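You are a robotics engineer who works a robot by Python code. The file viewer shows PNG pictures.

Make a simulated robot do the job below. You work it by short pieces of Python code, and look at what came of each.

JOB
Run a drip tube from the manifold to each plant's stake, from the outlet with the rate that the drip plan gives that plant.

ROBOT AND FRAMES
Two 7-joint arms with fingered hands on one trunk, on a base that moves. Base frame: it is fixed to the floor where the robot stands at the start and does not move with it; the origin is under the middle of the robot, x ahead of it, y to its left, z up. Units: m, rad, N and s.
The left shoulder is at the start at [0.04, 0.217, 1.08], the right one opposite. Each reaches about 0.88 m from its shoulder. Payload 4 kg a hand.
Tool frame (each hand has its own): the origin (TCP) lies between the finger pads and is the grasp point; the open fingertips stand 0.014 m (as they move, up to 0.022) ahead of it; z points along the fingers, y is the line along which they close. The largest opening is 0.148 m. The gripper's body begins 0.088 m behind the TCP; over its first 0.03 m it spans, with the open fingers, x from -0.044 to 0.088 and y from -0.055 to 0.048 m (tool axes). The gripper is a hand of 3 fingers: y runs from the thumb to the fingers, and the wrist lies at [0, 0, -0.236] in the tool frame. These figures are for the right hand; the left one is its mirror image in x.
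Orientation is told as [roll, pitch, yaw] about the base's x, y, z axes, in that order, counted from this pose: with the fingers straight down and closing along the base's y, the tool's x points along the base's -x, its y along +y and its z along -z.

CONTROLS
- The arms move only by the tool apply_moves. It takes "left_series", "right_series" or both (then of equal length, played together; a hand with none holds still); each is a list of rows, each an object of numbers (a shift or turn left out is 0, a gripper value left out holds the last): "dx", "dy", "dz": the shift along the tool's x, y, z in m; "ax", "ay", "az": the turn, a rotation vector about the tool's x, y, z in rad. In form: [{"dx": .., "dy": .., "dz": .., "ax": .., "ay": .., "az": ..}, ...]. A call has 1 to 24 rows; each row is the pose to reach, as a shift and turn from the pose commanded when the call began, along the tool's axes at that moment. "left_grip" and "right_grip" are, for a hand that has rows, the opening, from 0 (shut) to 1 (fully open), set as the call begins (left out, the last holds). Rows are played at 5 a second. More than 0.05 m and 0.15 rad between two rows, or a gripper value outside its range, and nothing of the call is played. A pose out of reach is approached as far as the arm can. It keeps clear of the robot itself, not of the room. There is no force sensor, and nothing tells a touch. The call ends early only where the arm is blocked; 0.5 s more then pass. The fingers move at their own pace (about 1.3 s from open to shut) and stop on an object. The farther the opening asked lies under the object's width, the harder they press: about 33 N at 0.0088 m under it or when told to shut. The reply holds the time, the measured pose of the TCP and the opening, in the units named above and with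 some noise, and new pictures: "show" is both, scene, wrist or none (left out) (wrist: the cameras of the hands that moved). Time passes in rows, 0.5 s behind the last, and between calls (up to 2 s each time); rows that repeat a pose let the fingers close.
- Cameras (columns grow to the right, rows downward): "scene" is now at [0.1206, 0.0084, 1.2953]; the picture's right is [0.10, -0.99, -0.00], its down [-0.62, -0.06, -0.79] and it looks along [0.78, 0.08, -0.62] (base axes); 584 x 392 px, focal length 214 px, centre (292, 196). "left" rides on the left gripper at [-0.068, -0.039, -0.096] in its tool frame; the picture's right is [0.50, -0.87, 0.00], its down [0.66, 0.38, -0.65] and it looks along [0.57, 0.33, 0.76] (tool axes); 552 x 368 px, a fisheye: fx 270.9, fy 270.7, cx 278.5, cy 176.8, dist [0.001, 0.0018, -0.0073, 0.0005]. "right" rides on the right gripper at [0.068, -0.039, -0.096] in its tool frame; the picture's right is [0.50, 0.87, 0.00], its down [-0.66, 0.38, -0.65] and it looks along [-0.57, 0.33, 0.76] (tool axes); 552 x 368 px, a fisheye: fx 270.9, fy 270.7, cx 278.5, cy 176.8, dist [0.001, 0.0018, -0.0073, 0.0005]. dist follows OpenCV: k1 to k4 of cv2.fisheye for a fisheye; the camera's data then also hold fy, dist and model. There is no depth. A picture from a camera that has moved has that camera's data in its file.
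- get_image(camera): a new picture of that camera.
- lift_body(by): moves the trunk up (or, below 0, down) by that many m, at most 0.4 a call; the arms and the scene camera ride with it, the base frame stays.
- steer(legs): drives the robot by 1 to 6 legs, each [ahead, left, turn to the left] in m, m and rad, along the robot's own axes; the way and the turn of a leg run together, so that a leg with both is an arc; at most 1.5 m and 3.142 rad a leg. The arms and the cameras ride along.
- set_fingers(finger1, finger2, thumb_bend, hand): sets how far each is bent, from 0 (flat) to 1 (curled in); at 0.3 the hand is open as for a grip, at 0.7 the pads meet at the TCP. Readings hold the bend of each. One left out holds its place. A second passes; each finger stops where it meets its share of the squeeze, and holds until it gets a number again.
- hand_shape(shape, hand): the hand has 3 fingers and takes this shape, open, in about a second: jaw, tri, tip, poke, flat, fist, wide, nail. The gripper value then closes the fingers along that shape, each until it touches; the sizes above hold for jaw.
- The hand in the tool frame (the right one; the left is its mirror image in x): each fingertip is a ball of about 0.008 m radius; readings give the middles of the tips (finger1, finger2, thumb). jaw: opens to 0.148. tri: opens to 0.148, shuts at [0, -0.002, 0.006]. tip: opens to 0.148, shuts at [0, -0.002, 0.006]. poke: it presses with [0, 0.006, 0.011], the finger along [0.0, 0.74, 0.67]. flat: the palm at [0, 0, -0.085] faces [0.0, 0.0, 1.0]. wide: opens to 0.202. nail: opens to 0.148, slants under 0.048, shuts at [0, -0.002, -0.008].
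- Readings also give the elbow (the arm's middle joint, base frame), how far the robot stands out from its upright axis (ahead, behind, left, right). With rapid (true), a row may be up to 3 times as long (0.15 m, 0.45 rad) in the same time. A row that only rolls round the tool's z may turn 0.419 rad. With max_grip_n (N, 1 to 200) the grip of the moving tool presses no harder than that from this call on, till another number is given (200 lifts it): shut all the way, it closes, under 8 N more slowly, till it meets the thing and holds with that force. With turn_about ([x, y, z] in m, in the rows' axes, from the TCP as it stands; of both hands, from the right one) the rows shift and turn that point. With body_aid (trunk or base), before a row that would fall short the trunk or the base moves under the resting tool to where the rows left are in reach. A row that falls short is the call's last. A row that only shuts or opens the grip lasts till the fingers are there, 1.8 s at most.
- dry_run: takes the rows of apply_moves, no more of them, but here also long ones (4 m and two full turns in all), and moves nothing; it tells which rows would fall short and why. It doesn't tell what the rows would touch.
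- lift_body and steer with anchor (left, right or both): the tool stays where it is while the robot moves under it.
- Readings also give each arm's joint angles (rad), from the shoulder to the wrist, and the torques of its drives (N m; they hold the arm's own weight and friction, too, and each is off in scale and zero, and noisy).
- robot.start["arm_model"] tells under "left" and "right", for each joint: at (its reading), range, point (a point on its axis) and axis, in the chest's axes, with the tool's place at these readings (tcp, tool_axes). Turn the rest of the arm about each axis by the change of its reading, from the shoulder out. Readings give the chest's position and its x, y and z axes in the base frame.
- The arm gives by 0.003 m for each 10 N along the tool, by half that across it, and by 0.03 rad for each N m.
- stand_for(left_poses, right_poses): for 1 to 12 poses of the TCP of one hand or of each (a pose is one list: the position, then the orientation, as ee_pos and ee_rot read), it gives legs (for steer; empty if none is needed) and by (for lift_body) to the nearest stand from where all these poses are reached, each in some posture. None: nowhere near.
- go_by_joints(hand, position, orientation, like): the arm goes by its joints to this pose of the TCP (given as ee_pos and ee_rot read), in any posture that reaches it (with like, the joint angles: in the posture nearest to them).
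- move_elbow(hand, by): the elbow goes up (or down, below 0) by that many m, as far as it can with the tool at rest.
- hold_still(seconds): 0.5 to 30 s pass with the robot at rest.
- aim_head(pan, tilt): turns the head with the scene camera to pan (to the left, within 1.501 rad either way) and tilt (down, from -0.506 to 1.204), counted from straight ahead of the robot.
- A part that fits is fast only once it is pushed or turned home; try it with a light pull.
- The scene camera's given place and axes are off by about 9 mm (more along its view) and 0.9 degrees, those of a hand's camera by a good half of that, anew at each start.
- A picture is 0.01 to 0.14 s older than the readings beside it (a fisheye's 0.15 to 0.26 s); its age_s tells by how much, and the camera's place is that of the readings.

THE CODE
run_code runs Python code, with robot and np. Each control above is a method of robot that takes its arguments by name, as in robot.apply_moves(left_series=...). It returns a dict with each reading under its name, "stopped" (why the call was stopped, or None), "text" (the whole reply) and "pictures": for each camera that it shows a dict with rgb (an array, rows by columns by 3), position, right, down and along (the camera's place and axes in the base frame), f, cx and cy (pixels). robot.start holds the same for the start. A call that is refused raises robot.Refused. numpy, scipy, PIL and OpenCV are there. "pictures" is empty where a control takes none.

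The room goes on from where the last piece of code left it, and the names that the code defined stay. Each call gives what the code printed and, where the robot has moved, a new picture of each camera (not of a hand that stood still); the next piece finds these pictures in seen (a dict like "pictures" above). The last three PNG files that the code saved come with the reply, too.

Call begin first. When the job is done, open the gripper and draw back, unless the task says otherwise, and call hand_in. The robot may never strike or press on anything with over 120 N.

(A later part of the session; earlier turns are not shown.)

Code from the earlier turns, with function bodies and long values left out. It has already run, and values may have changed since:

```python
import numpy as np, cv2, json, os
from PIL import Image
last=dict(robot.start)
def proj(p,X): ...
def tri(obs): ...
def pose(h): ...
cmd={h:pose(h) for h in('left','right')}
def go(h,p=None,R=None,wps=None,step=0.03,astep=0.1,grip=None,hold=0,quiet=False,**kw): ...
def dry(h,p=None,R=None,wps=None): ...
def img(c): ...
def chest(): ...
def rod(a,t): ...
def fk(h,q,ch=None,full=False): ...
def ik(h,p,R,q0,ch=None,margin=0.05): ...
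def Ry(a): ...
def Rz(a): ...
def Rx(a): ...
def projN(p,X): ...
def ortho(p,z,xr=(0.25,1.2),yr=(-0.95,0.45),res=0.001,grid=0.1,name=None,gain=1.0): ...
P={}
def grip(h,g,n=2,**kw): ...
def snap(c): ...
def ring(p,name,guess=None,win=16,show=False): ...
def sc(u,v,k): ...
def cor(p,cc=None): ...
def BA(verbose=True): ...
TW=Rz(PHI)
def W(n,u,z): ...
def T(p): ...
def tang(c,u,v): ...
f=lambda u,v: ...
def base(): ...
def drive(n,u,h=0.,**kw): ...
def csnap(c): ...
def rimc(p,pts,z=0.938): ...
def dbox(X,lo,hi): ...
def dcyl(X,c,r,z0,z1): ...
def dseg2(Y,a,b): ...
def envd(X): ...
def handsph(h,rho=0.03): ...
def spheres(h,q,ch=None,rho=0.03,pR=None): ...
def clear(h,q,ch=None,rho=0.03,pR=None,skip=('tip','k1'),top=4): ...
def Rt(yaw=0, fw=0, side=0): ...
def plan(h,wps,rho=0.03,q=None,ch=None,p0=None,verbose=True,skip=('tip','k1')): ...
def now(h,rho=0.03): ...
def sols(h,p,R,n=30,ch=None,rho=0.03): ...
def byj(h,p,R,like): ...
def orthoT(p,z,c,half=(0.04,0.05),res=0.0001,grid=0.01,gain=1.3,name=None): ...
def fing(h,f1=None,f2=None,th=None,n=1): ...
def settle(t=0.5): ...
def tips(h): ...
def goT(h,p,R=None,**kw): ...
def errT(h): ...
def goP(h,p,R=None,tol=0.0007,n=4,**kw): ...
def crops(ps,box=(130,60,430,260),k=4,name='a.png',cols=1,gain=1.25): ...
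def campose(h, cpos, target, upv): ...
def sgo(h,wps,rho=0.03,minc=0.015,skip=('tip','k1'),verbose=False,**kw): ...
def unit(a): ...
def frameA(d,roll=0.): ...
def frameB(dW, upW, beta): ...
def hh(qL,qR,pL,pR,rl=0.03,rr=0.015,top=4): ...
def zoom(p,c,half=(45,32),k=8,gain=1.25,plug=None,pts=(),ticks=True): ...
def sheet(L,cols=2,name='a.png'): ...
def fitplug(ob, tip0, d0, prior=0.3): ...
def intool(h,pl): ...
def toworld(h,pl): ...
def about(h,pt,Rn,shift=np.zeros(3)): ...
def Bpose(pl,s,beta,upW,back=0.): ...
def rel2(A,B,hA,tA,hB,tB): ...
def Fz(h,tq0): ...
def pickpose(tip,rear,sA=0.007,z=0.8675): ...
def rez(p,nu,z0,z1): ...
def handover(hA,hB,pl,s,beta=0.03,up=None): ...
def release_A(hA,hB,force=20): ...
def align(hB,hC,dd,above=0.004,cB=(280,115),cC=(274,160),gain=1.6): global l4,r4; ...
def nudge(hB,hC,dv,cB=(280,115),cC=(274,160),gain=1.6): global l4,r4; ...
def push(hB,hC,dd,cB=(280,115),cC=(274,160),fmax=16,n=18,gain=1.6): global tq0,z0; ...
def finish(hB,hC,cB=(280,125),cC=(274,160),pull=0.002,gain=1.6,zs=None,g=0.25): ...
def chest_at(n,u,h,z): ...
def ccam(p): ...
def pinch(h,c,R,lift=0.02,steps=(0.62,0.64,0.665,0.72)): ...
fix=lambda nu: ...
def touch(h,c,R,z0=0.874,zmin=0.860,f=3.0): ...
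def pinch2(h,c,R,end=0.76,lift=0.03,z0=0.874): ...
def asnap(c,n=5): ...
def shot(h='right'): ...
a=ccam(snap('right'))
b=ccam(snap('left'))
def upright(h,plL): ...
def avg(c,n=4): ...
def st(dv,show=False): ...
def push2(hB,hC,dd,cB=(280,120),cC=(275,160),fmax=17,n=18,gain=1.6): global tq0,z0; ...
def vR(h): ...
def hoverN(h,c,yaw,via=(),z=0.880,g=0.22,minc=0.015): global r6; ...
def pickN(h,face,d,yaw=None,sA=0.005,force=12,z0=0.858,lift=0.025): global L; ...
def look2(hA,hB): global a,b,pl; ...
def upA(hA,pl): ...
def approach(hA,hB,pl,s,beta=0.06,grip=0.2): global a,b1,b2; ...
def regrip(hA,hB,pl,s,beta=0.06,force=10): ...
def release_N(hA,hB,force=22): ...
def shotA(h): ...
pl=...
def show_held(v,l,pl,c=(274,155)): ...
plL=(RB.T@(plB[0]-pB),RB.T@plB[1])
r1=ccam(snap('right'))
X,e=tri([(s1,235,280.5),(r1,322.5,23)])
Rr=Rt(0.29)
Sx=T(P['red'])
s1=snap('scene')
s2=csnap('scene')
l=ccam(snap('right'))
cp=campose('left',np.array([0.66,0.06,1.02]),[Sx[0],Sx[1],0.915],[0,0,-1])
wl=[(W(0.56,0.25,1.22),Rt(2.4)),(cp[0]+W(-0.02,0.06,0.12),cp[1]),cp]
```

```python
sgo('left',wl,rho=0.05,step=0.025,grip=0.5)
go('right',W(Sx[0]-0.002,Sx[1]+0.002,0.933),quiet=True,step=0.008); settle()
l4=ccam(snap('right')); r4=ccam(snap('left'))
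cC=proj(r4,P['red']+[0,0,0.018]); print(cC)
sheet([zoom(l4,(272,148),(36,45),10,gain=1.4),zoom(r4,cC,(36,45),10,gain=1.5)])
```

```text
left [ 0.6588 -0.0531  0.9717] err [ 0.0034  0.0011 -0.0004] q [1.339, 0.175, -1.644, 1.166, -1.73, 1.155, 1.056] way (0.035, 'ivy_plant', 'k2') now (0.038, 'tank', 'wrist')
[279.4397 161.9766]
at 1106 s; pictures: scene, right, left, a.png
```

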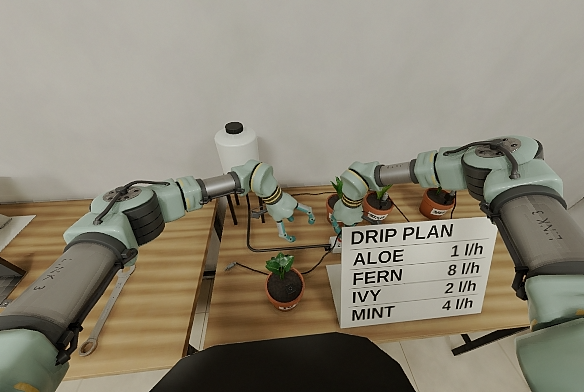

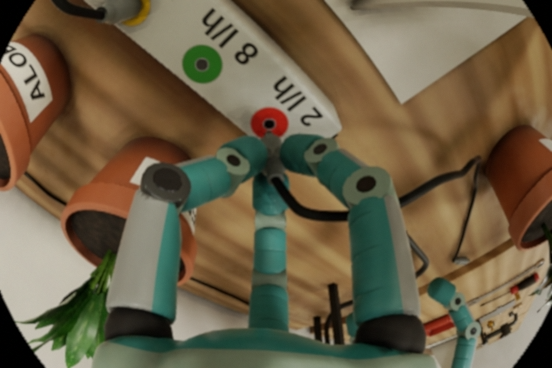

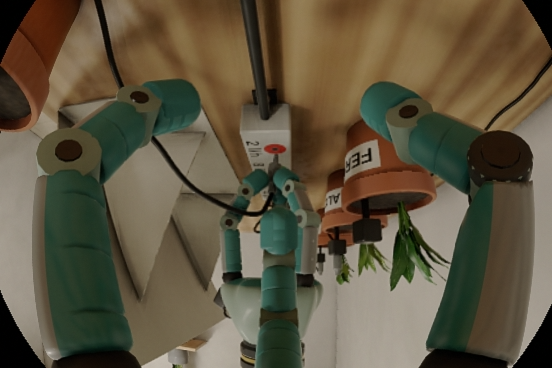

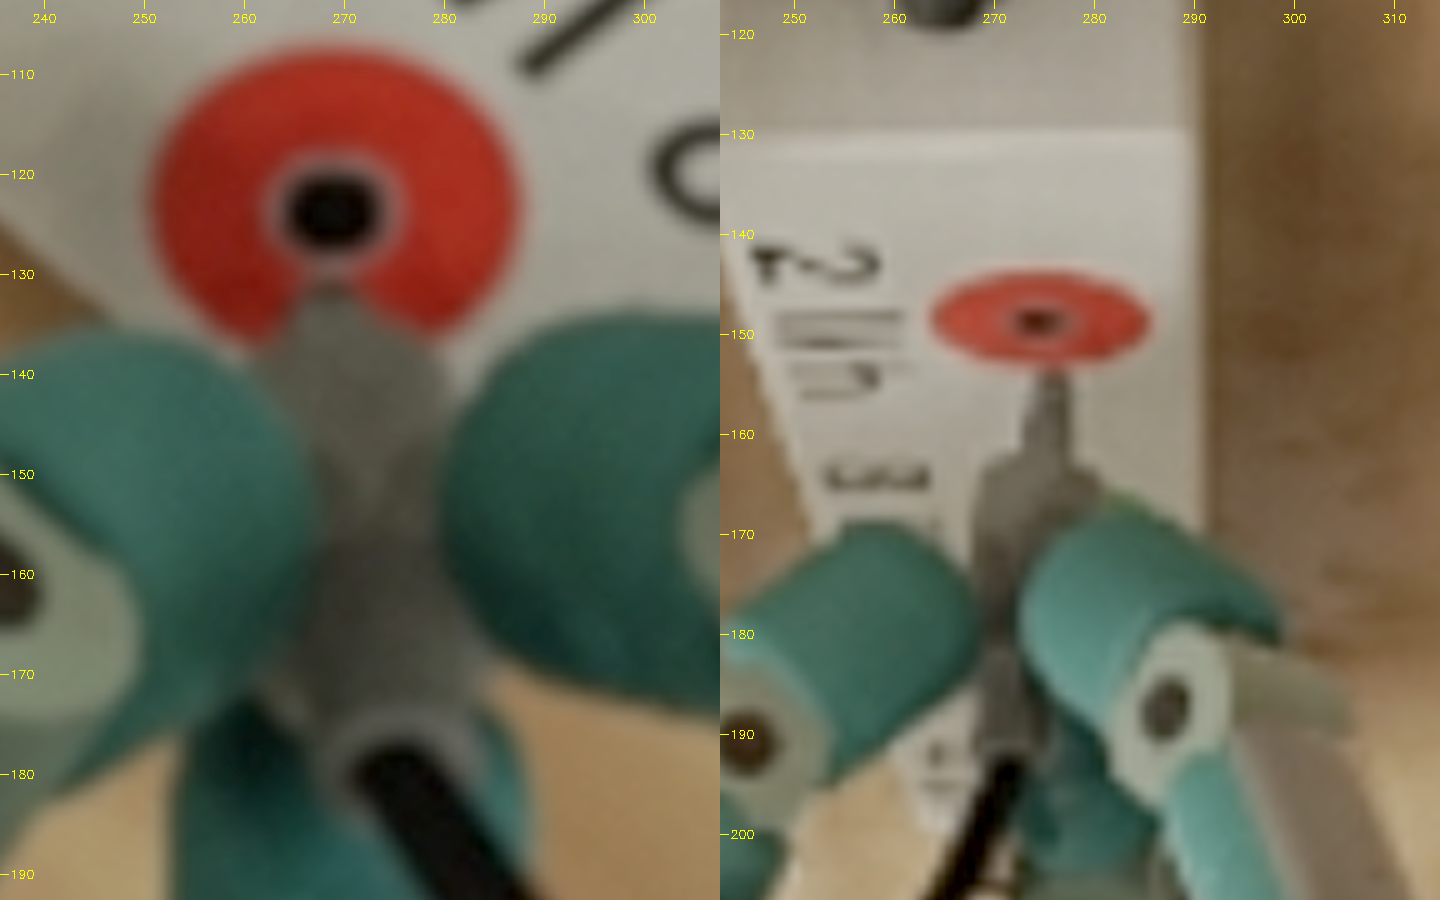

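```python
pB,RB=cmd['right']
dd=rel2(l4,r4,(268.7,123.5),(268.4,134.2),(274.5,148.7),(275.8,154))
plB=fitplug([(l4,0,268.4,134.2),(l4,0.045,275.3,180),(r4,0,275.8,154),(r4,0.012,274.6,164.8),(r4,0.045,271.6,193)],pB+RB@plL[0],RB@plL[1])
plL=(RB.T@(plB[0]-pB),RB.T@plB[1]); print(plL,T(plB[1]))
upright('right',plL)
nudge('right','left',(-dd[0],-dd[1],0.004-dd[2]),cB=(270,132),cC=(275,158),gain=1.4)
```

```text
hole [ 0.6451 -0.2113  0.8888] tip-hole mm [1.8651 2.3628 7.6344] [array([ 2.8, -1.8]), array([1.8, 0.7])] [array([ 3.2, -2.2]), array([2.1, 0.9])]
res [ 2.2 -1.9  1.4 -0.9  2.7  0.8  2.8  0.3  2.4  2.3]
(array([-0.0012,  0.0003,  0.0367]), array([-0.0728, -0.0627,  0.9954])) [ 0.0877 -0.0393 -0.9954]
cmd [ 0.6479 -0.2136  0.9293] err [ 0.0015  0.0002 -0.0015]
at 1108 s; pictures: scene, right, a.png
```

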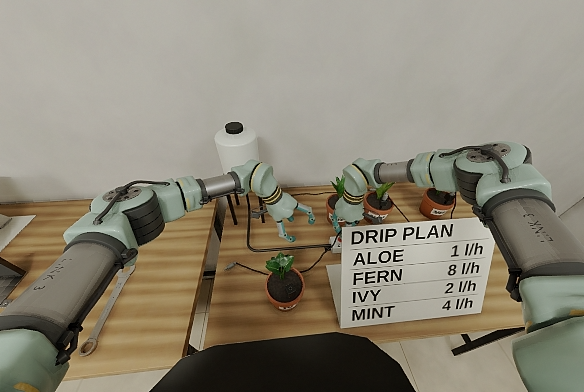

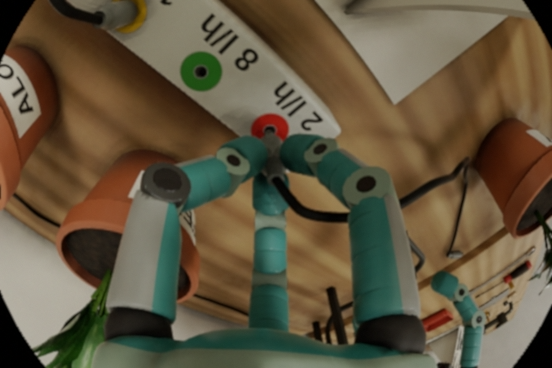

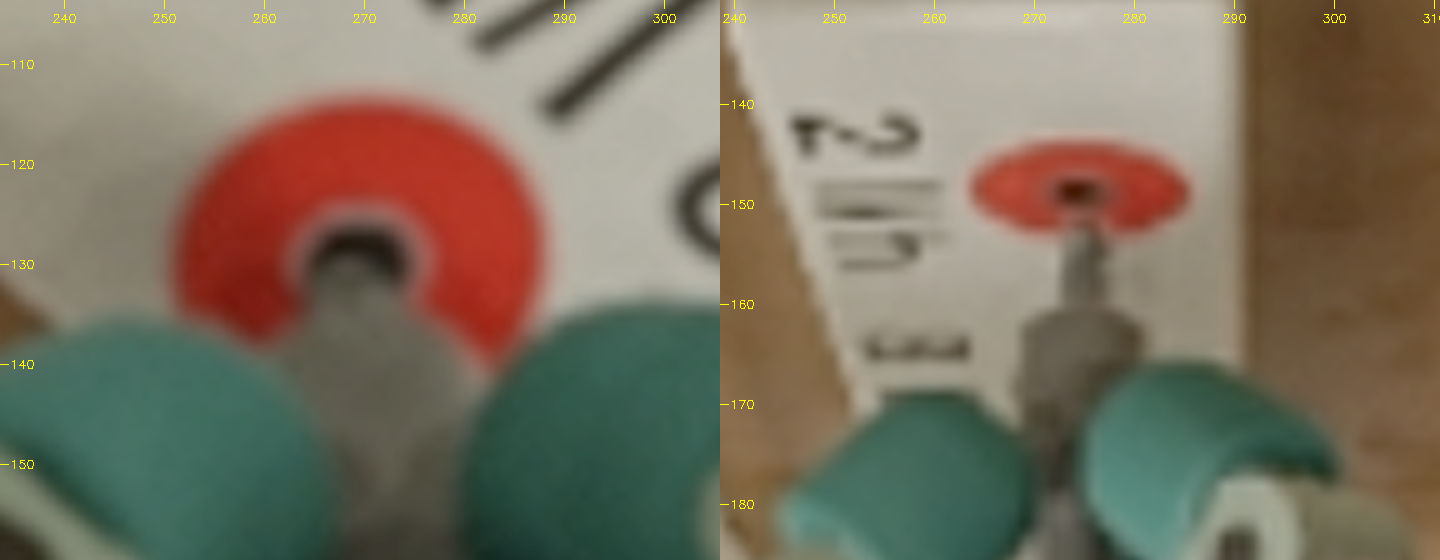

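```python
dd=rel2(l4,r4,(269.4,130.3),(268.6,133.3),(274.6,148.7),(275.3,152.4))
ok=push2('right','left',dd,cB=(270,135),cC=(275,158),gain=1.4)
```

```text
hole [ 0.6487 -0.2121  0.8885] tip-hole mm [ 0.5984 -0.6605  4.0553] [array([-0.8,  0.6]), array([-0.5, -0.2])] [array([-1.1,  0.8]), array([-0.7, -0.2])]
cmd 0.0 depth -1.1 [-0.3  0.6  0.9] 0.0064
cmd 2.0 depth 0.6 [0.2 0.8 1.1] 0.0064
cmd 4.0 depth 4.3 [0.6 0.5 2.6] 0.0065
cmd 6.0 depth 4.5 [0.6 0.1 3.2] 0.0064
cmd 8.0 depth 5.5 [ 0.2 -0.8  5.4] 0.0064
cmd 10.0 depth 6.9 [-0.9 -0.3  7.3] 0.0065
cmd 12.0 depth 7.6 [1.3 0.8 6.9] 0.0065
cmd 14.0 depth 10.3 [2.2 0.2 5.3] 0.0068
cmd 16.0 depth 11.4 [ 0.1 -1.5  8.7] 0.0068
cmd 18.0 depth 11.8 [-0.2 -1.6  9.6] 0.0068
cmd 20.0 depth 13.0 [-0.3  0.4 13.5] 0.0067
cmd 22.0 depth 13.3 [-1.  -1.3 18.5] 0.0068
at 1117 s; pictures: scene, right, a.png
```

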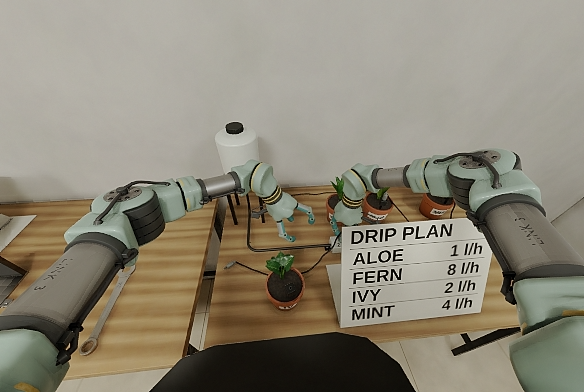

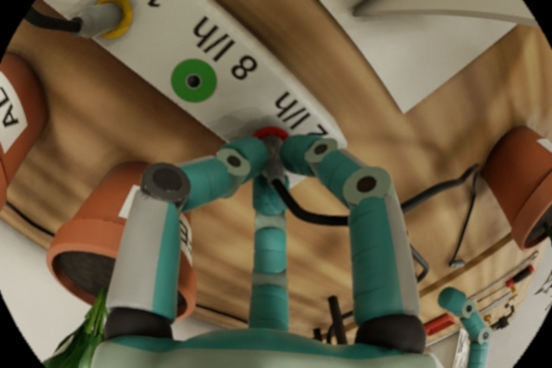

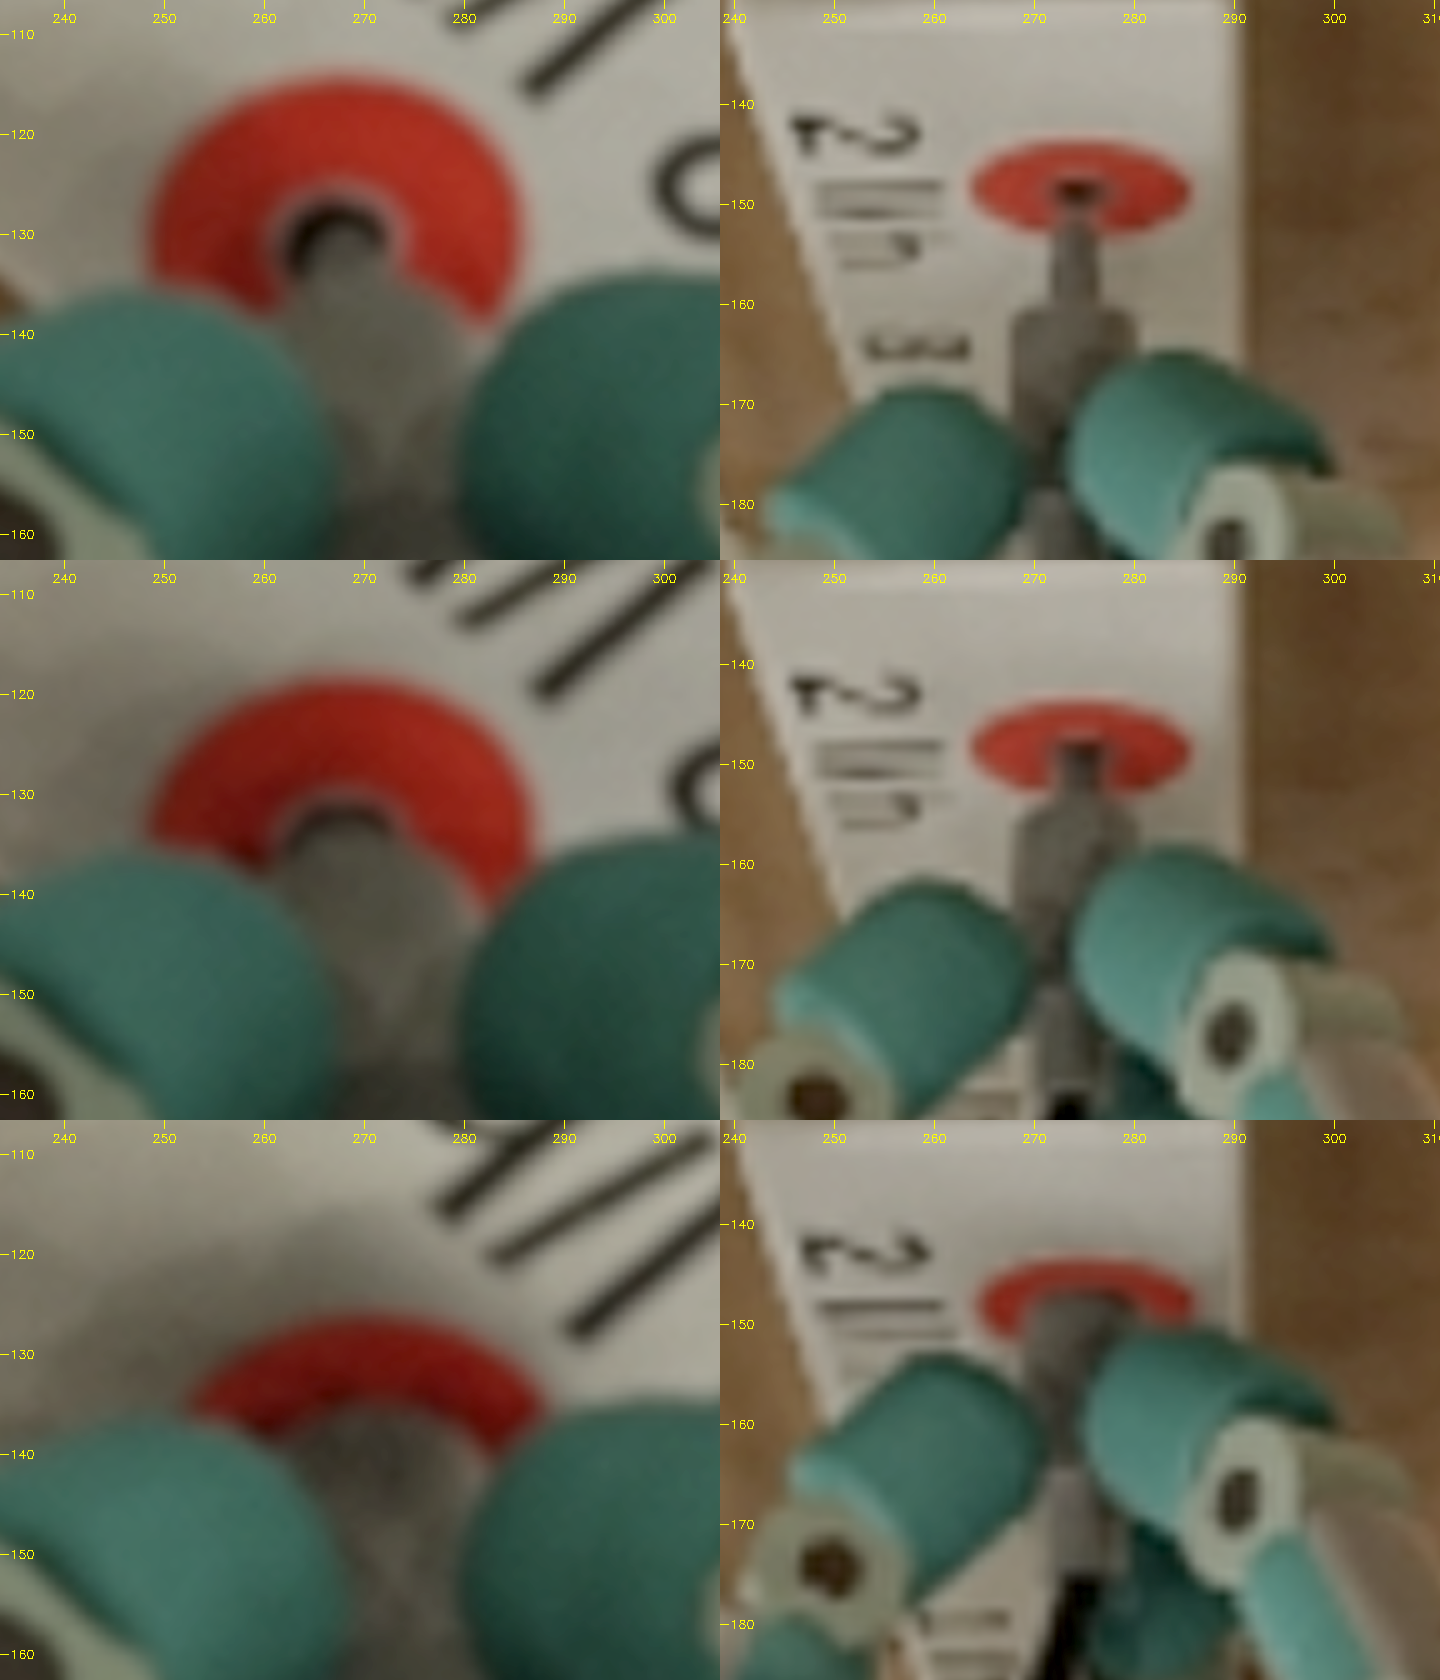

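```python
finish('right','left',cB=(270,138),cC=(275,158),zs=z0-0.0125,g=0.2,pull=0.003,gain=1.4)
p,R=cmd['right']
sgo('right',[(p+[0,0,0.08],R),(p+W(0.015,-0.01,0.15),R),(p+W(0.0,-0.02,0.33),R)],step=0.018,minc=0.01); settle()
r5=avg('left'); Image.fromarray(zoom(r5,(275,165),(45,40),10,gain=1.5)).save('b.png')
```

```text
-0.003 depth 14.6 [1.9 1.6 3.4]
0.0 depth 13.9 [ 3.7  1.8 -1.1]
0.003 depth 13.7 [ 5.8  1.4 -4.8]
-0.005 depth 14.3 [ 1.5 -1.5  8.7]
-0.0005 depth 14.0 [3.4 0.9 0. ]
right [ 0.6485 -0.2339  1.242 ] err [ 0.0012 -0.001  -0.0002] q [2.182, 0.555, -2.217, 1.306, -1.492, 1.817, 1.248] way (0.043, 'sign', 'cam') now (0.17, 'sign', 'k2')
at 1127 s; pictures: scene, right, a.png, b.png
```

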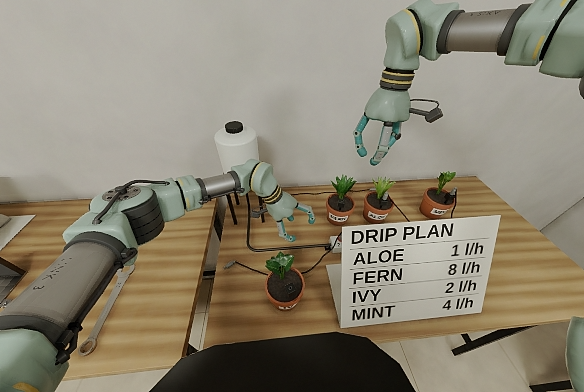

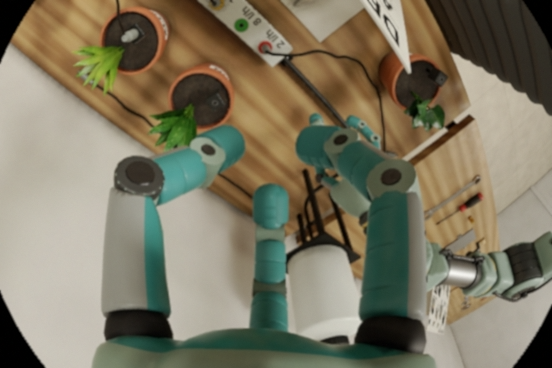

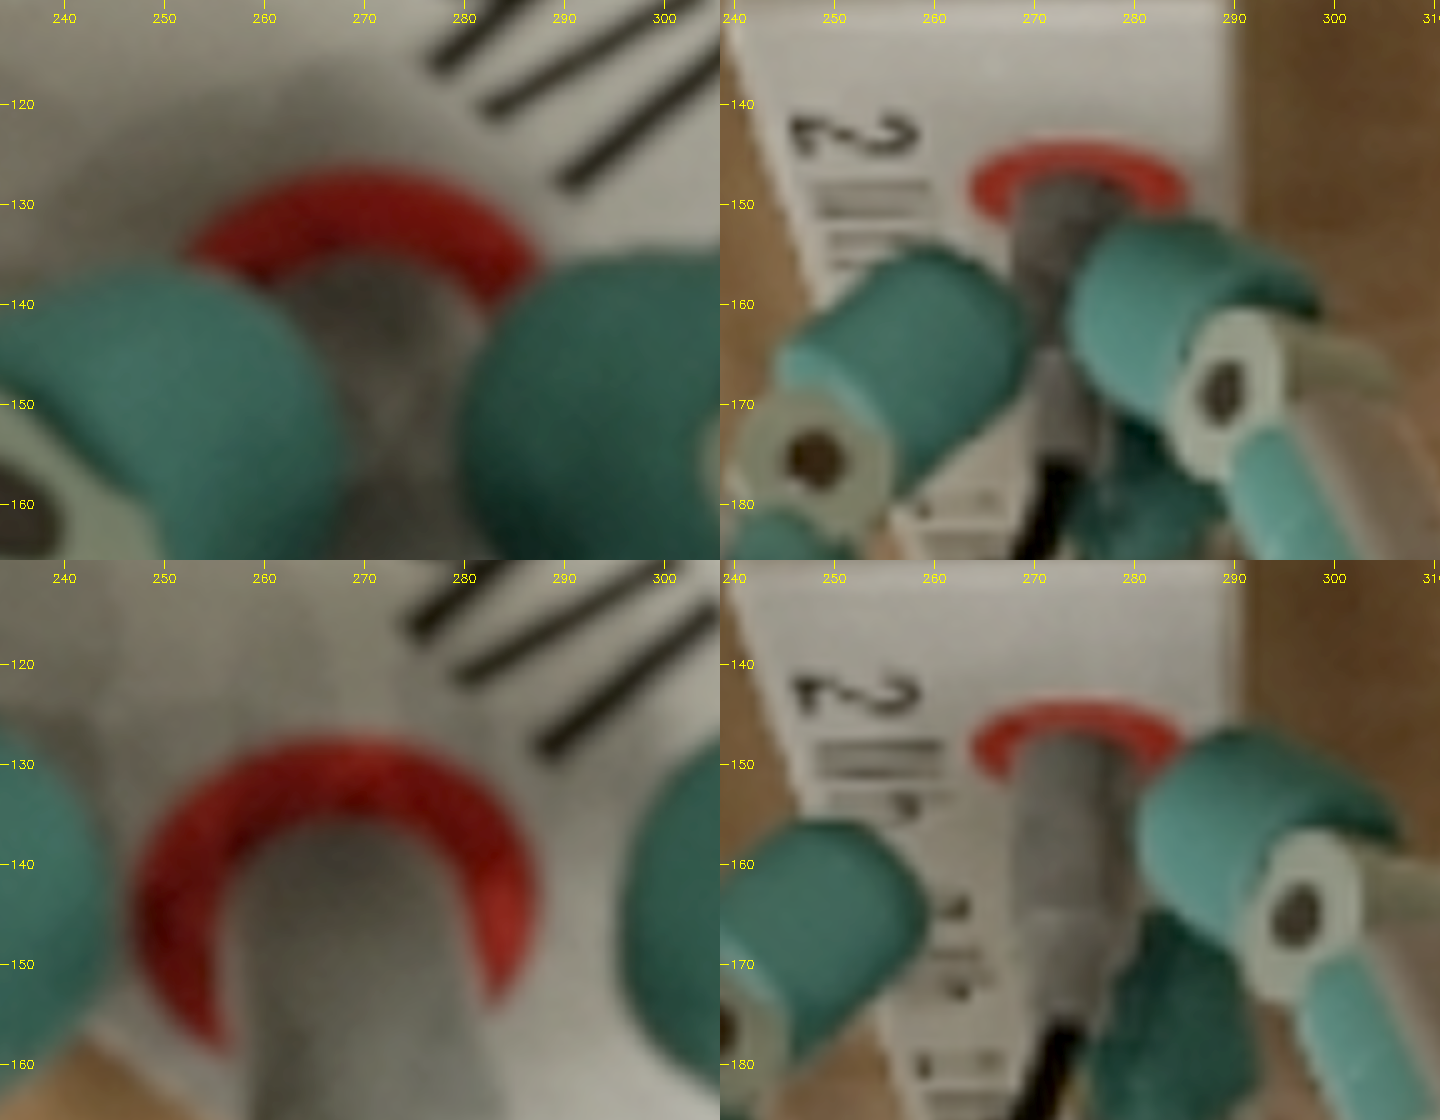

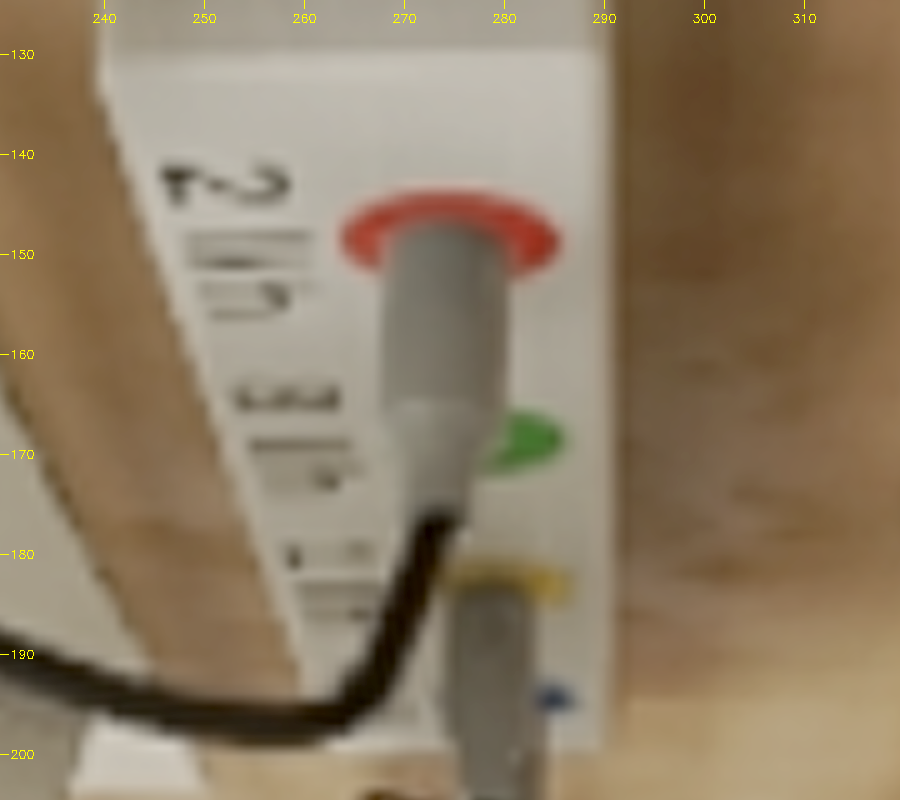

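```python
p,R=cmd['left']
sgo('left',[(p+W(-0.02,0.06,0.12),R),(W(0.60,0.14,1.13),Rt(2.8)),(W(0.56,0.18,1.0),Rt(3.6))],rho=0.05,step=0.025,astep=0.12); settle()
r6=ccam(snap('left')); orthoT(r6,0.858,(0.60,0.12),(0.1,0.14),res=0.0003,grid=0.02,name='a.png');
```

```text
left [0.5613 0.1809 1.0007] err [0.0013 0.0009 0.0007] q [1.545, 0.621, -1.827, 1.89, -2.15, 1.569, 2.857] way (0.035, 'ivy_plant', 'k2') now (0.072, 'ivy_plant', 'k2')
at 1132 s; pictures: scene, left, a.png
```

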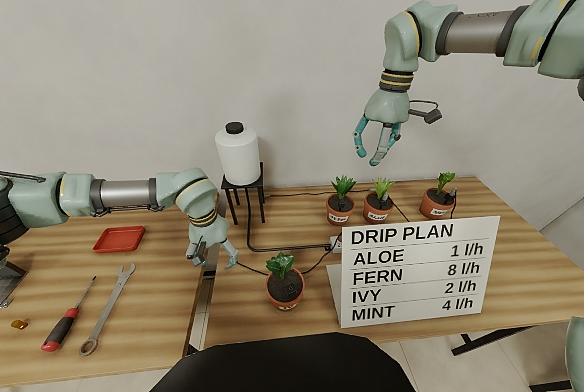

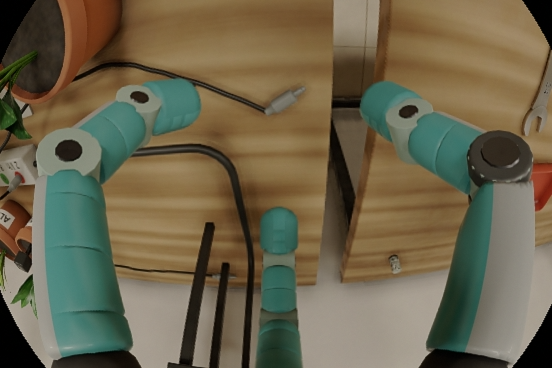

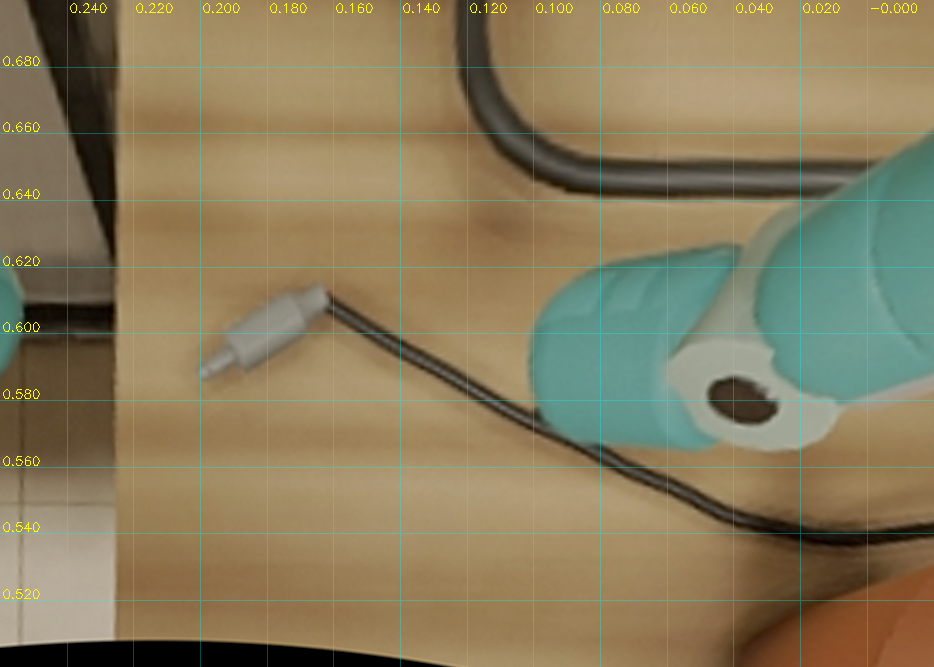

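```python
drive(0.097,-0.12,0.0,anchor='left'); print(last['left_joint angles'],T(pose('left')[0]))
Rn=Rt(3.724); plan('left',[(W(0.592,0.192,0.93),Rn),(W(0.592,0.192,0.85),Rn)])
hoverN('left',(0.592,0.192),3.724,g=0.2)
```

```text
base [ 0.0979 -0.1151  0.0009] [0.619, 0.276, 0.571, 0.469]
[1.587, 0.946, -1.901, 1.888, -2.105, 1.503, 2.552] [0.5589 0.1799 1.0006]
[0.592 0.192 0.93 ] ik 0.000 q [ 1.42  0.85 -1.88  1.63 -2.09  1.37  2.59] elb [0.4  0.36 1.28] 
   way [(0.086, 'ivy_plant', 'k2'), (0.107, 'ivy', 'k2'), (0.127, 'tank', 'wrist')] end [(0.097, 'ivy_plant', 'k2'), (0.105, 'table', 'k2')]
[0.592 0.192 0.85 ] ik 0.000 q [ 1.25  0.78 -1.87  1.47 -2.11  1.21  2.6 ] elb [0.4  0.34 1.23] 
   way [(0.025, 'table', 'k2'), (0.097, 'ivy_plant', 'wrist'), (0.104, 'ivy', 'k2')] end [(0.025, 'table', 'k2'), (0.097, 'ivy_plant', 'wrist')]
left [0.592  0.1897 0.8784] err [-0.     -0.0023 -0.0016] q [1.302, 0.827, -1.854, 1.559, -2.128, 1.281, 2.604] way (0.055, 'table', 'k2') now (0.053, 'table', 'k2')
at 1143 s; pictures: scene, right, left, a.png
```

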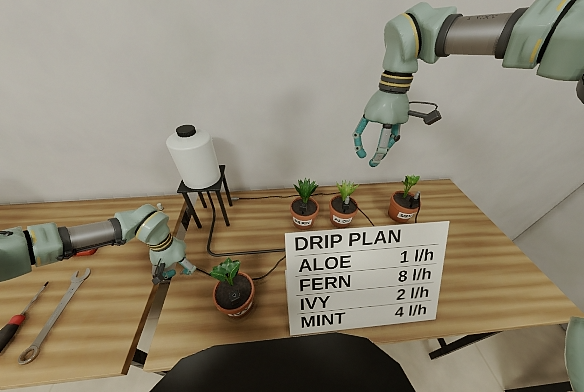

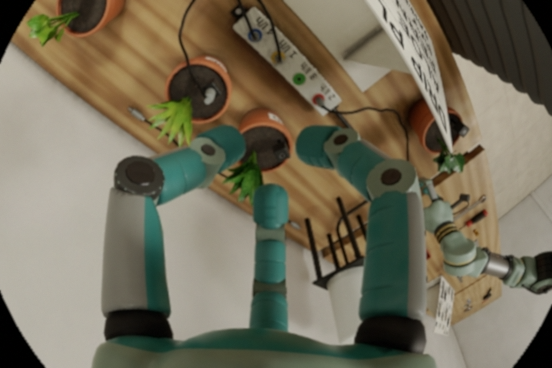

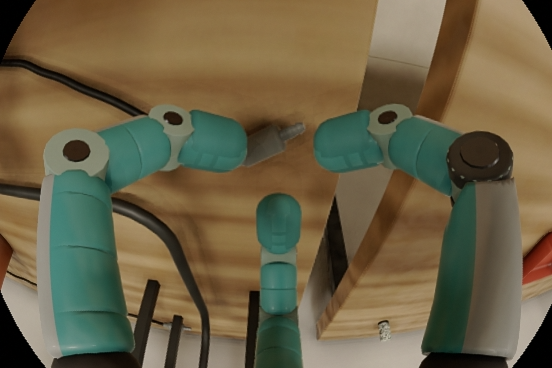

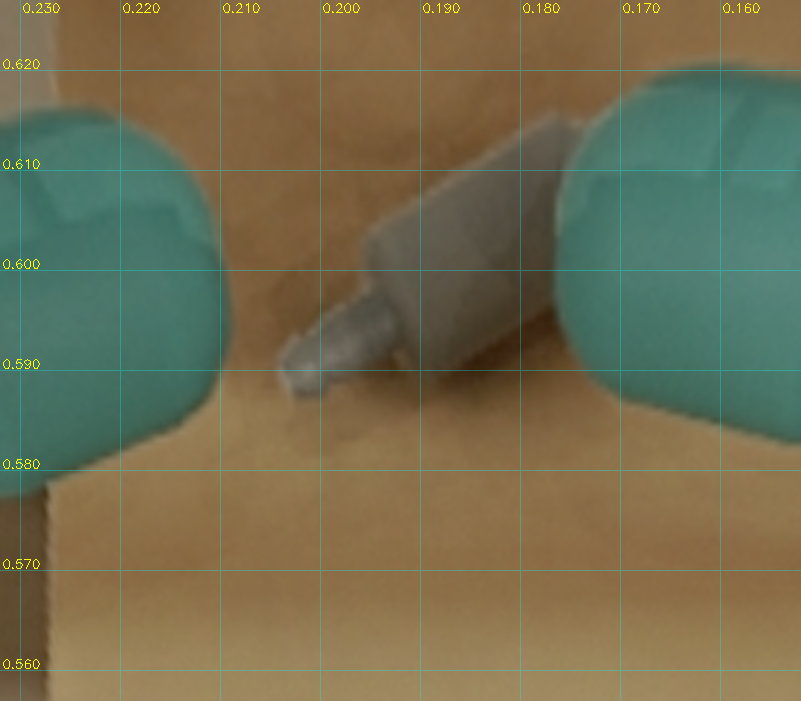

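```python
pickN('left',(0.596,0.1922),(-0.53,0.85),yaw=3.70,sA=0.0065)
```

```text
[(0.854, 0.3), (0.853, -0.0), (0.852, -0.6), (0.851, -2.6), (0.85, -1.2), (0.849, 2.9), (0.848, 2.1), (0.847, 7.3)] [0.8574 0.857  0.8568]
0.0297 [[-0.0192, 0.0113, -0.0087], [0.0193, 0.0112, -0.0083], [-0.0001, -0.0227, -0.0081]]
0.0176 [[-0.0122, 0.0068, -0.0095], [0.0121, 0.0074, -0.0106], [-0.0001, -0.0148, -0.0102]]
0.0178 [[-0.0137, 0.0076, -0.01], [0.0121, 0.0074, -0.0106], [-0.0003, -0.0142, -0.011]]
at 1156 s; pictures: scene, left, a.png
```

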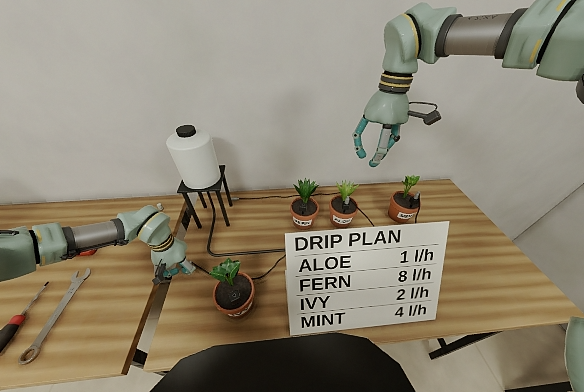

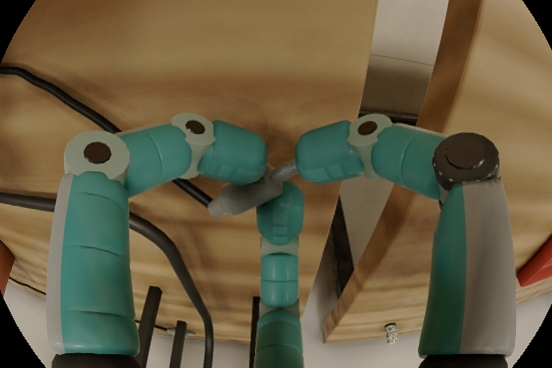

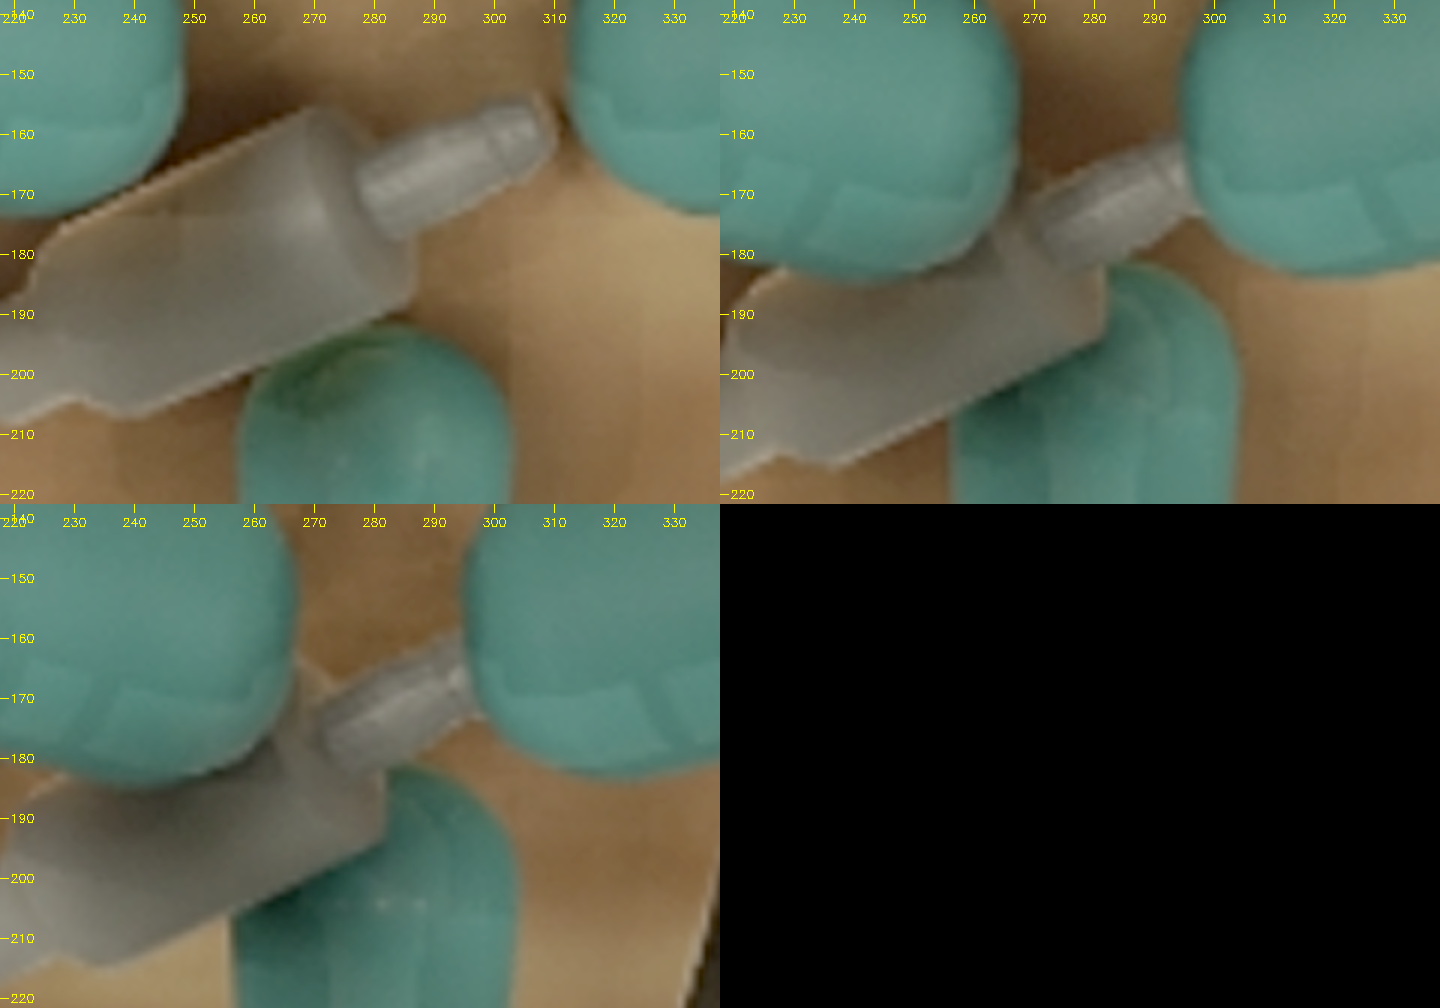

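```python
RA=frameA([0.12,0.98,-0.12]); H=np.array([0.635,0.08,1.21])
dW=-RA[:,1]; RB=frameB(dW,-RA[:,2],0.06)
pw=W(*H)+RA[:,2]*(-0.01)+RA[:,1]*0.11+[0,0,0.005]; print(T(pw))
wr=[(W(0.62,-0.25,1.26),Rt(1.6)),(W(0.60,-0.2,1.26),Rt(2.99)),(W(0.61,-0.12,1.25),TW@Rx(0.7)@TW.T@Rt(2.99)),(pw-RB[:,2]*0.04,RB)]
plan('right',wr+[(pw-RA[:,1]*0.085-[0,0,0.005],RB)])
wl=[(W(0.62,0.17,0.96),Rt(3.4)),(W(0.635,0.13,1.08),Rt(3.15)),(W(*H),RA)]
plan('left',wl)
```

```text
[ 0.6219 -0.0272  1.2382]
[ 0.62 -0.25  1.26] ik 0.000 q [ 2.19  0.41 -2.06  1.51 -1.51  1.71  0.36] elb [ 0.43 -0.45  1.52] 
   way [(0.17, 'sign', 'k2'), (0.244, 'aloe_plant', 'k2'), (0.255, 'fern_plant', 'k2')] end [(0.179, 'sign', 'k2'), (0.248, 'strut', 'k2')]
[ 0.6  -0.2   1.26] ik 0.000 q [ 2.17  0.33 -1.99  1.55 -1.51  1.7  -0.89] elb [ 0.44 -0.43  1.52] 
   way [(0.17, 'sign', 'k2'), (0.237, 'strut', 'k2'), (0.262, 'tank', 'k2')] end [(0.17, 'sign', 'k2'), (0.237, 'strut', 'k2')]
[ 0.61 -0.12  1.25] ik 0.000 q [ 1.83  0.56 -1.65  1.65 -1.31  1.18 -0.76] elb [ 0.45 -0.5   1.41] 
   way [(0.142, 'sign', 'k2'), (0.217, 'strut', 'k2'), (0.222, 'tank', 'k2')] end [(0.142, 'sign', 'k2'), (0.217, 'strut', 'k2')]
[ 0.6171 -0.0662  1.2454] ik 0.000 q [ 1.28  0.64 -1.27  1.8  -1.13  0.56 -0.94] elb [ 0.44 -0.53  1.25] 
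   way [(0.08, 'sign', 'elbow'), (0.128, 'strut', 'elbow'), (0.192, 'tank', 'k2')] end [(0.08, 'sign', 'elbow'), (0.128, 'strut', 'elbow')]
[0.6321 0.0566 1.2229] ik 0.000 q [ 1.33  0.34 -1.41  1.6  -1.22  0.39 -0.78] elb [ 0.49 -0.43  1.25] 
   way [(0.06, 'sign', 'elbow'), (0.098, 'tank', 'k2'), (0.128, 'strut', 'elbow')] end [(0.06, 'sign', 'elbow'), (0.098, 'tank', 'k2')]
[0.62 0.17 0.96] ik 0.000 q [ 1.5   0.78 -1.91  1.57 -2.02  1.41  2.24] elb [0.42 0.34 1.3 ] 
   way [(0.077, 'table', 'k2'), (0.098, 'tank', 'wrist'), (0.101, 'ivy_plant', 'k2')] end [(0.082, 'tank', 'wrist'), (0.092, 'ivy_plant', 'k2')]
[0.635 0.13  1.08 ] ik 0.000 q [ 1.75  0.71 -1.9   1.6  -1.92  1.62  1.95] elb [0.43 0.32 1.37] 
   way [(0.075, 'tank', 'wrist'), (0.083, 'ivy_plant', 'k2'), (0.145, 'ivy', 'k2')] end [(0.079, 'tank', 'k2'), (0.101, 'ivy_plant', 'k2')]
[0.635 0.08  1.21 ] ik 0.000 q [ 1.94  0.65 -1.82  1.53 -1.75  1.8   1.73] elb [0.43 0.3  1.44] 
   way [(0.08, 'tank', 'k2'), (0.121, 'ivy_plant', 'k2'), (0.216, 'ivy', 'k2')] end [(0.083, 'tank', 'k2'), (0.204, 'ivy_plant', 'k2')]
at 1156 s; pictures: none, as the robot has not moved
```

```python
sgo('right',wr,astep=0.13,grip=0.25)
sgo('left',wl,step=0.014)
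sgo('right',[(pw,RB)],minc=0.03)
look2('left','right')
```

```text
right [ 0.6196 -0.0664  1.2454] err [ 0.0025 -0.0002  0.    ] q [1.276, 0.642, -1.267, 1.81, -1.148, 0.562, -0.918] way (0.08, 'sign', 'elbow') now (0.081, 'sign', 'elbow')
left [0.6364 0.0777 1.2118] err [ 0.0014 -0.0023  0.0018] q [1.951, 0.653, -1.805, 1.541, -1.752, 1.806, 1.74] way (0.07, 'table', 'k2') now (0.082, 'tank', 'k2')
right [ 0.6247 -0.0275  1.2375] err [ 0.0028 -0.0003 -0.0007] q [1.299, 0.548, -1.319, 1.765, -1.197, 0.497, -0.845] way (0.069, 'sign', 'elbow') now (0.07, 'sign', 'elbow')
[[-0.0122, 0.0079, -0.0098], [0.012, 0.0063, -0.0104], [-0.0003, -0.0148, -0.0097]]
at 1173 s; pictures: scene, right, left, a.png
```

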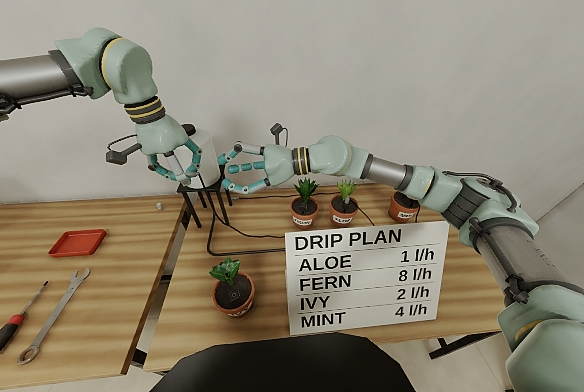

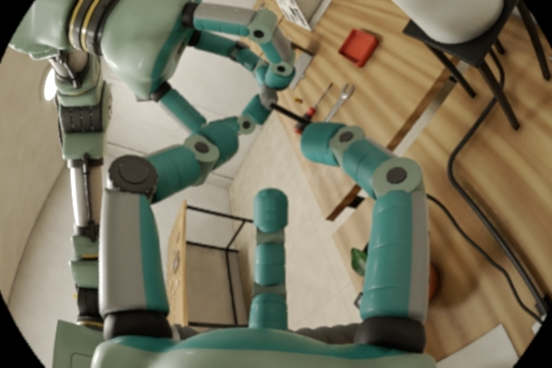

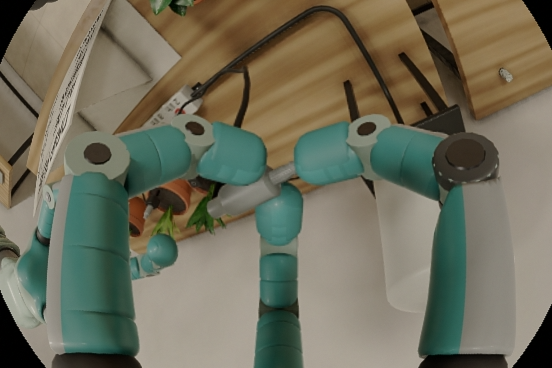

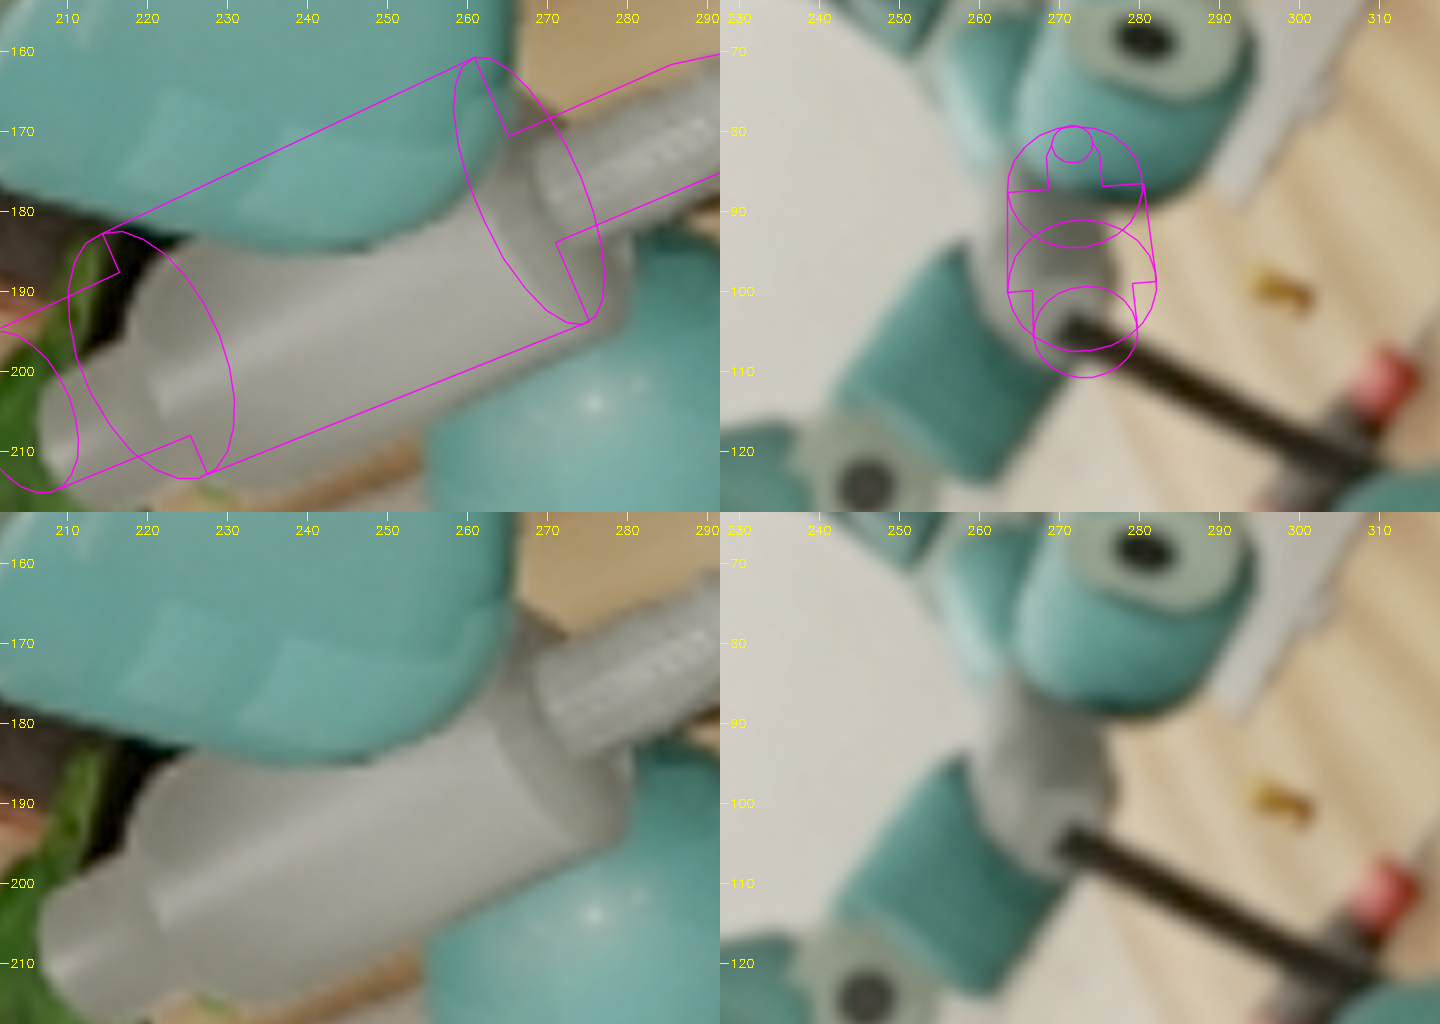

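```python
pl=fitplug([(a,0,298.5,167),(a,0.012,271,179),(a,0.043,213,207.5),(b,0.045,269.3,103.7),(b,0.0355,268.3,98)],*pl)
pA,RA=cmd['left']; print(RA.T@(pl[0]-pA),RA.T@pl[1])
approach('left','right',pl,0.028)
```

```text
res [ 0.3 -0.4 -0.3  0.4 -1.8 -1.2  0.6 -2.1  0.2 -1.6]
[-0.0029 -0.0101 -0.0155] [-0.0669 -0.9959 -0.0612]
right [0.6301 0.0181 1.2298] err [ 0.0005 -0.0004 -0.0008] q [1.215, 0.4, -1.234, 1.614, -1.138, 0.579, -1.038] way (0.035, 'sign', 'elbow') now (0.036, 'sign', 'elbow')
right [0.6338 0.0481 1.2264] err [ 0.0026 -0.0002 -0.0006] q [1.227, 0.332, -1.258, 1.566, -1.157, 0.546, -1.012] way (0.031, 'sign', 'elbow') now (0.033, 'sign', 'elbow')
rear px [269.8199 170.0763] [271.2909 137.5715] [[-0.0122, 0.0079, -0.0098], [0.012, 0.0063, -0.0104], [-0.0003, -0.0148, -0.0097]]
at 1177 s; pictures: scene, right, a.png
```

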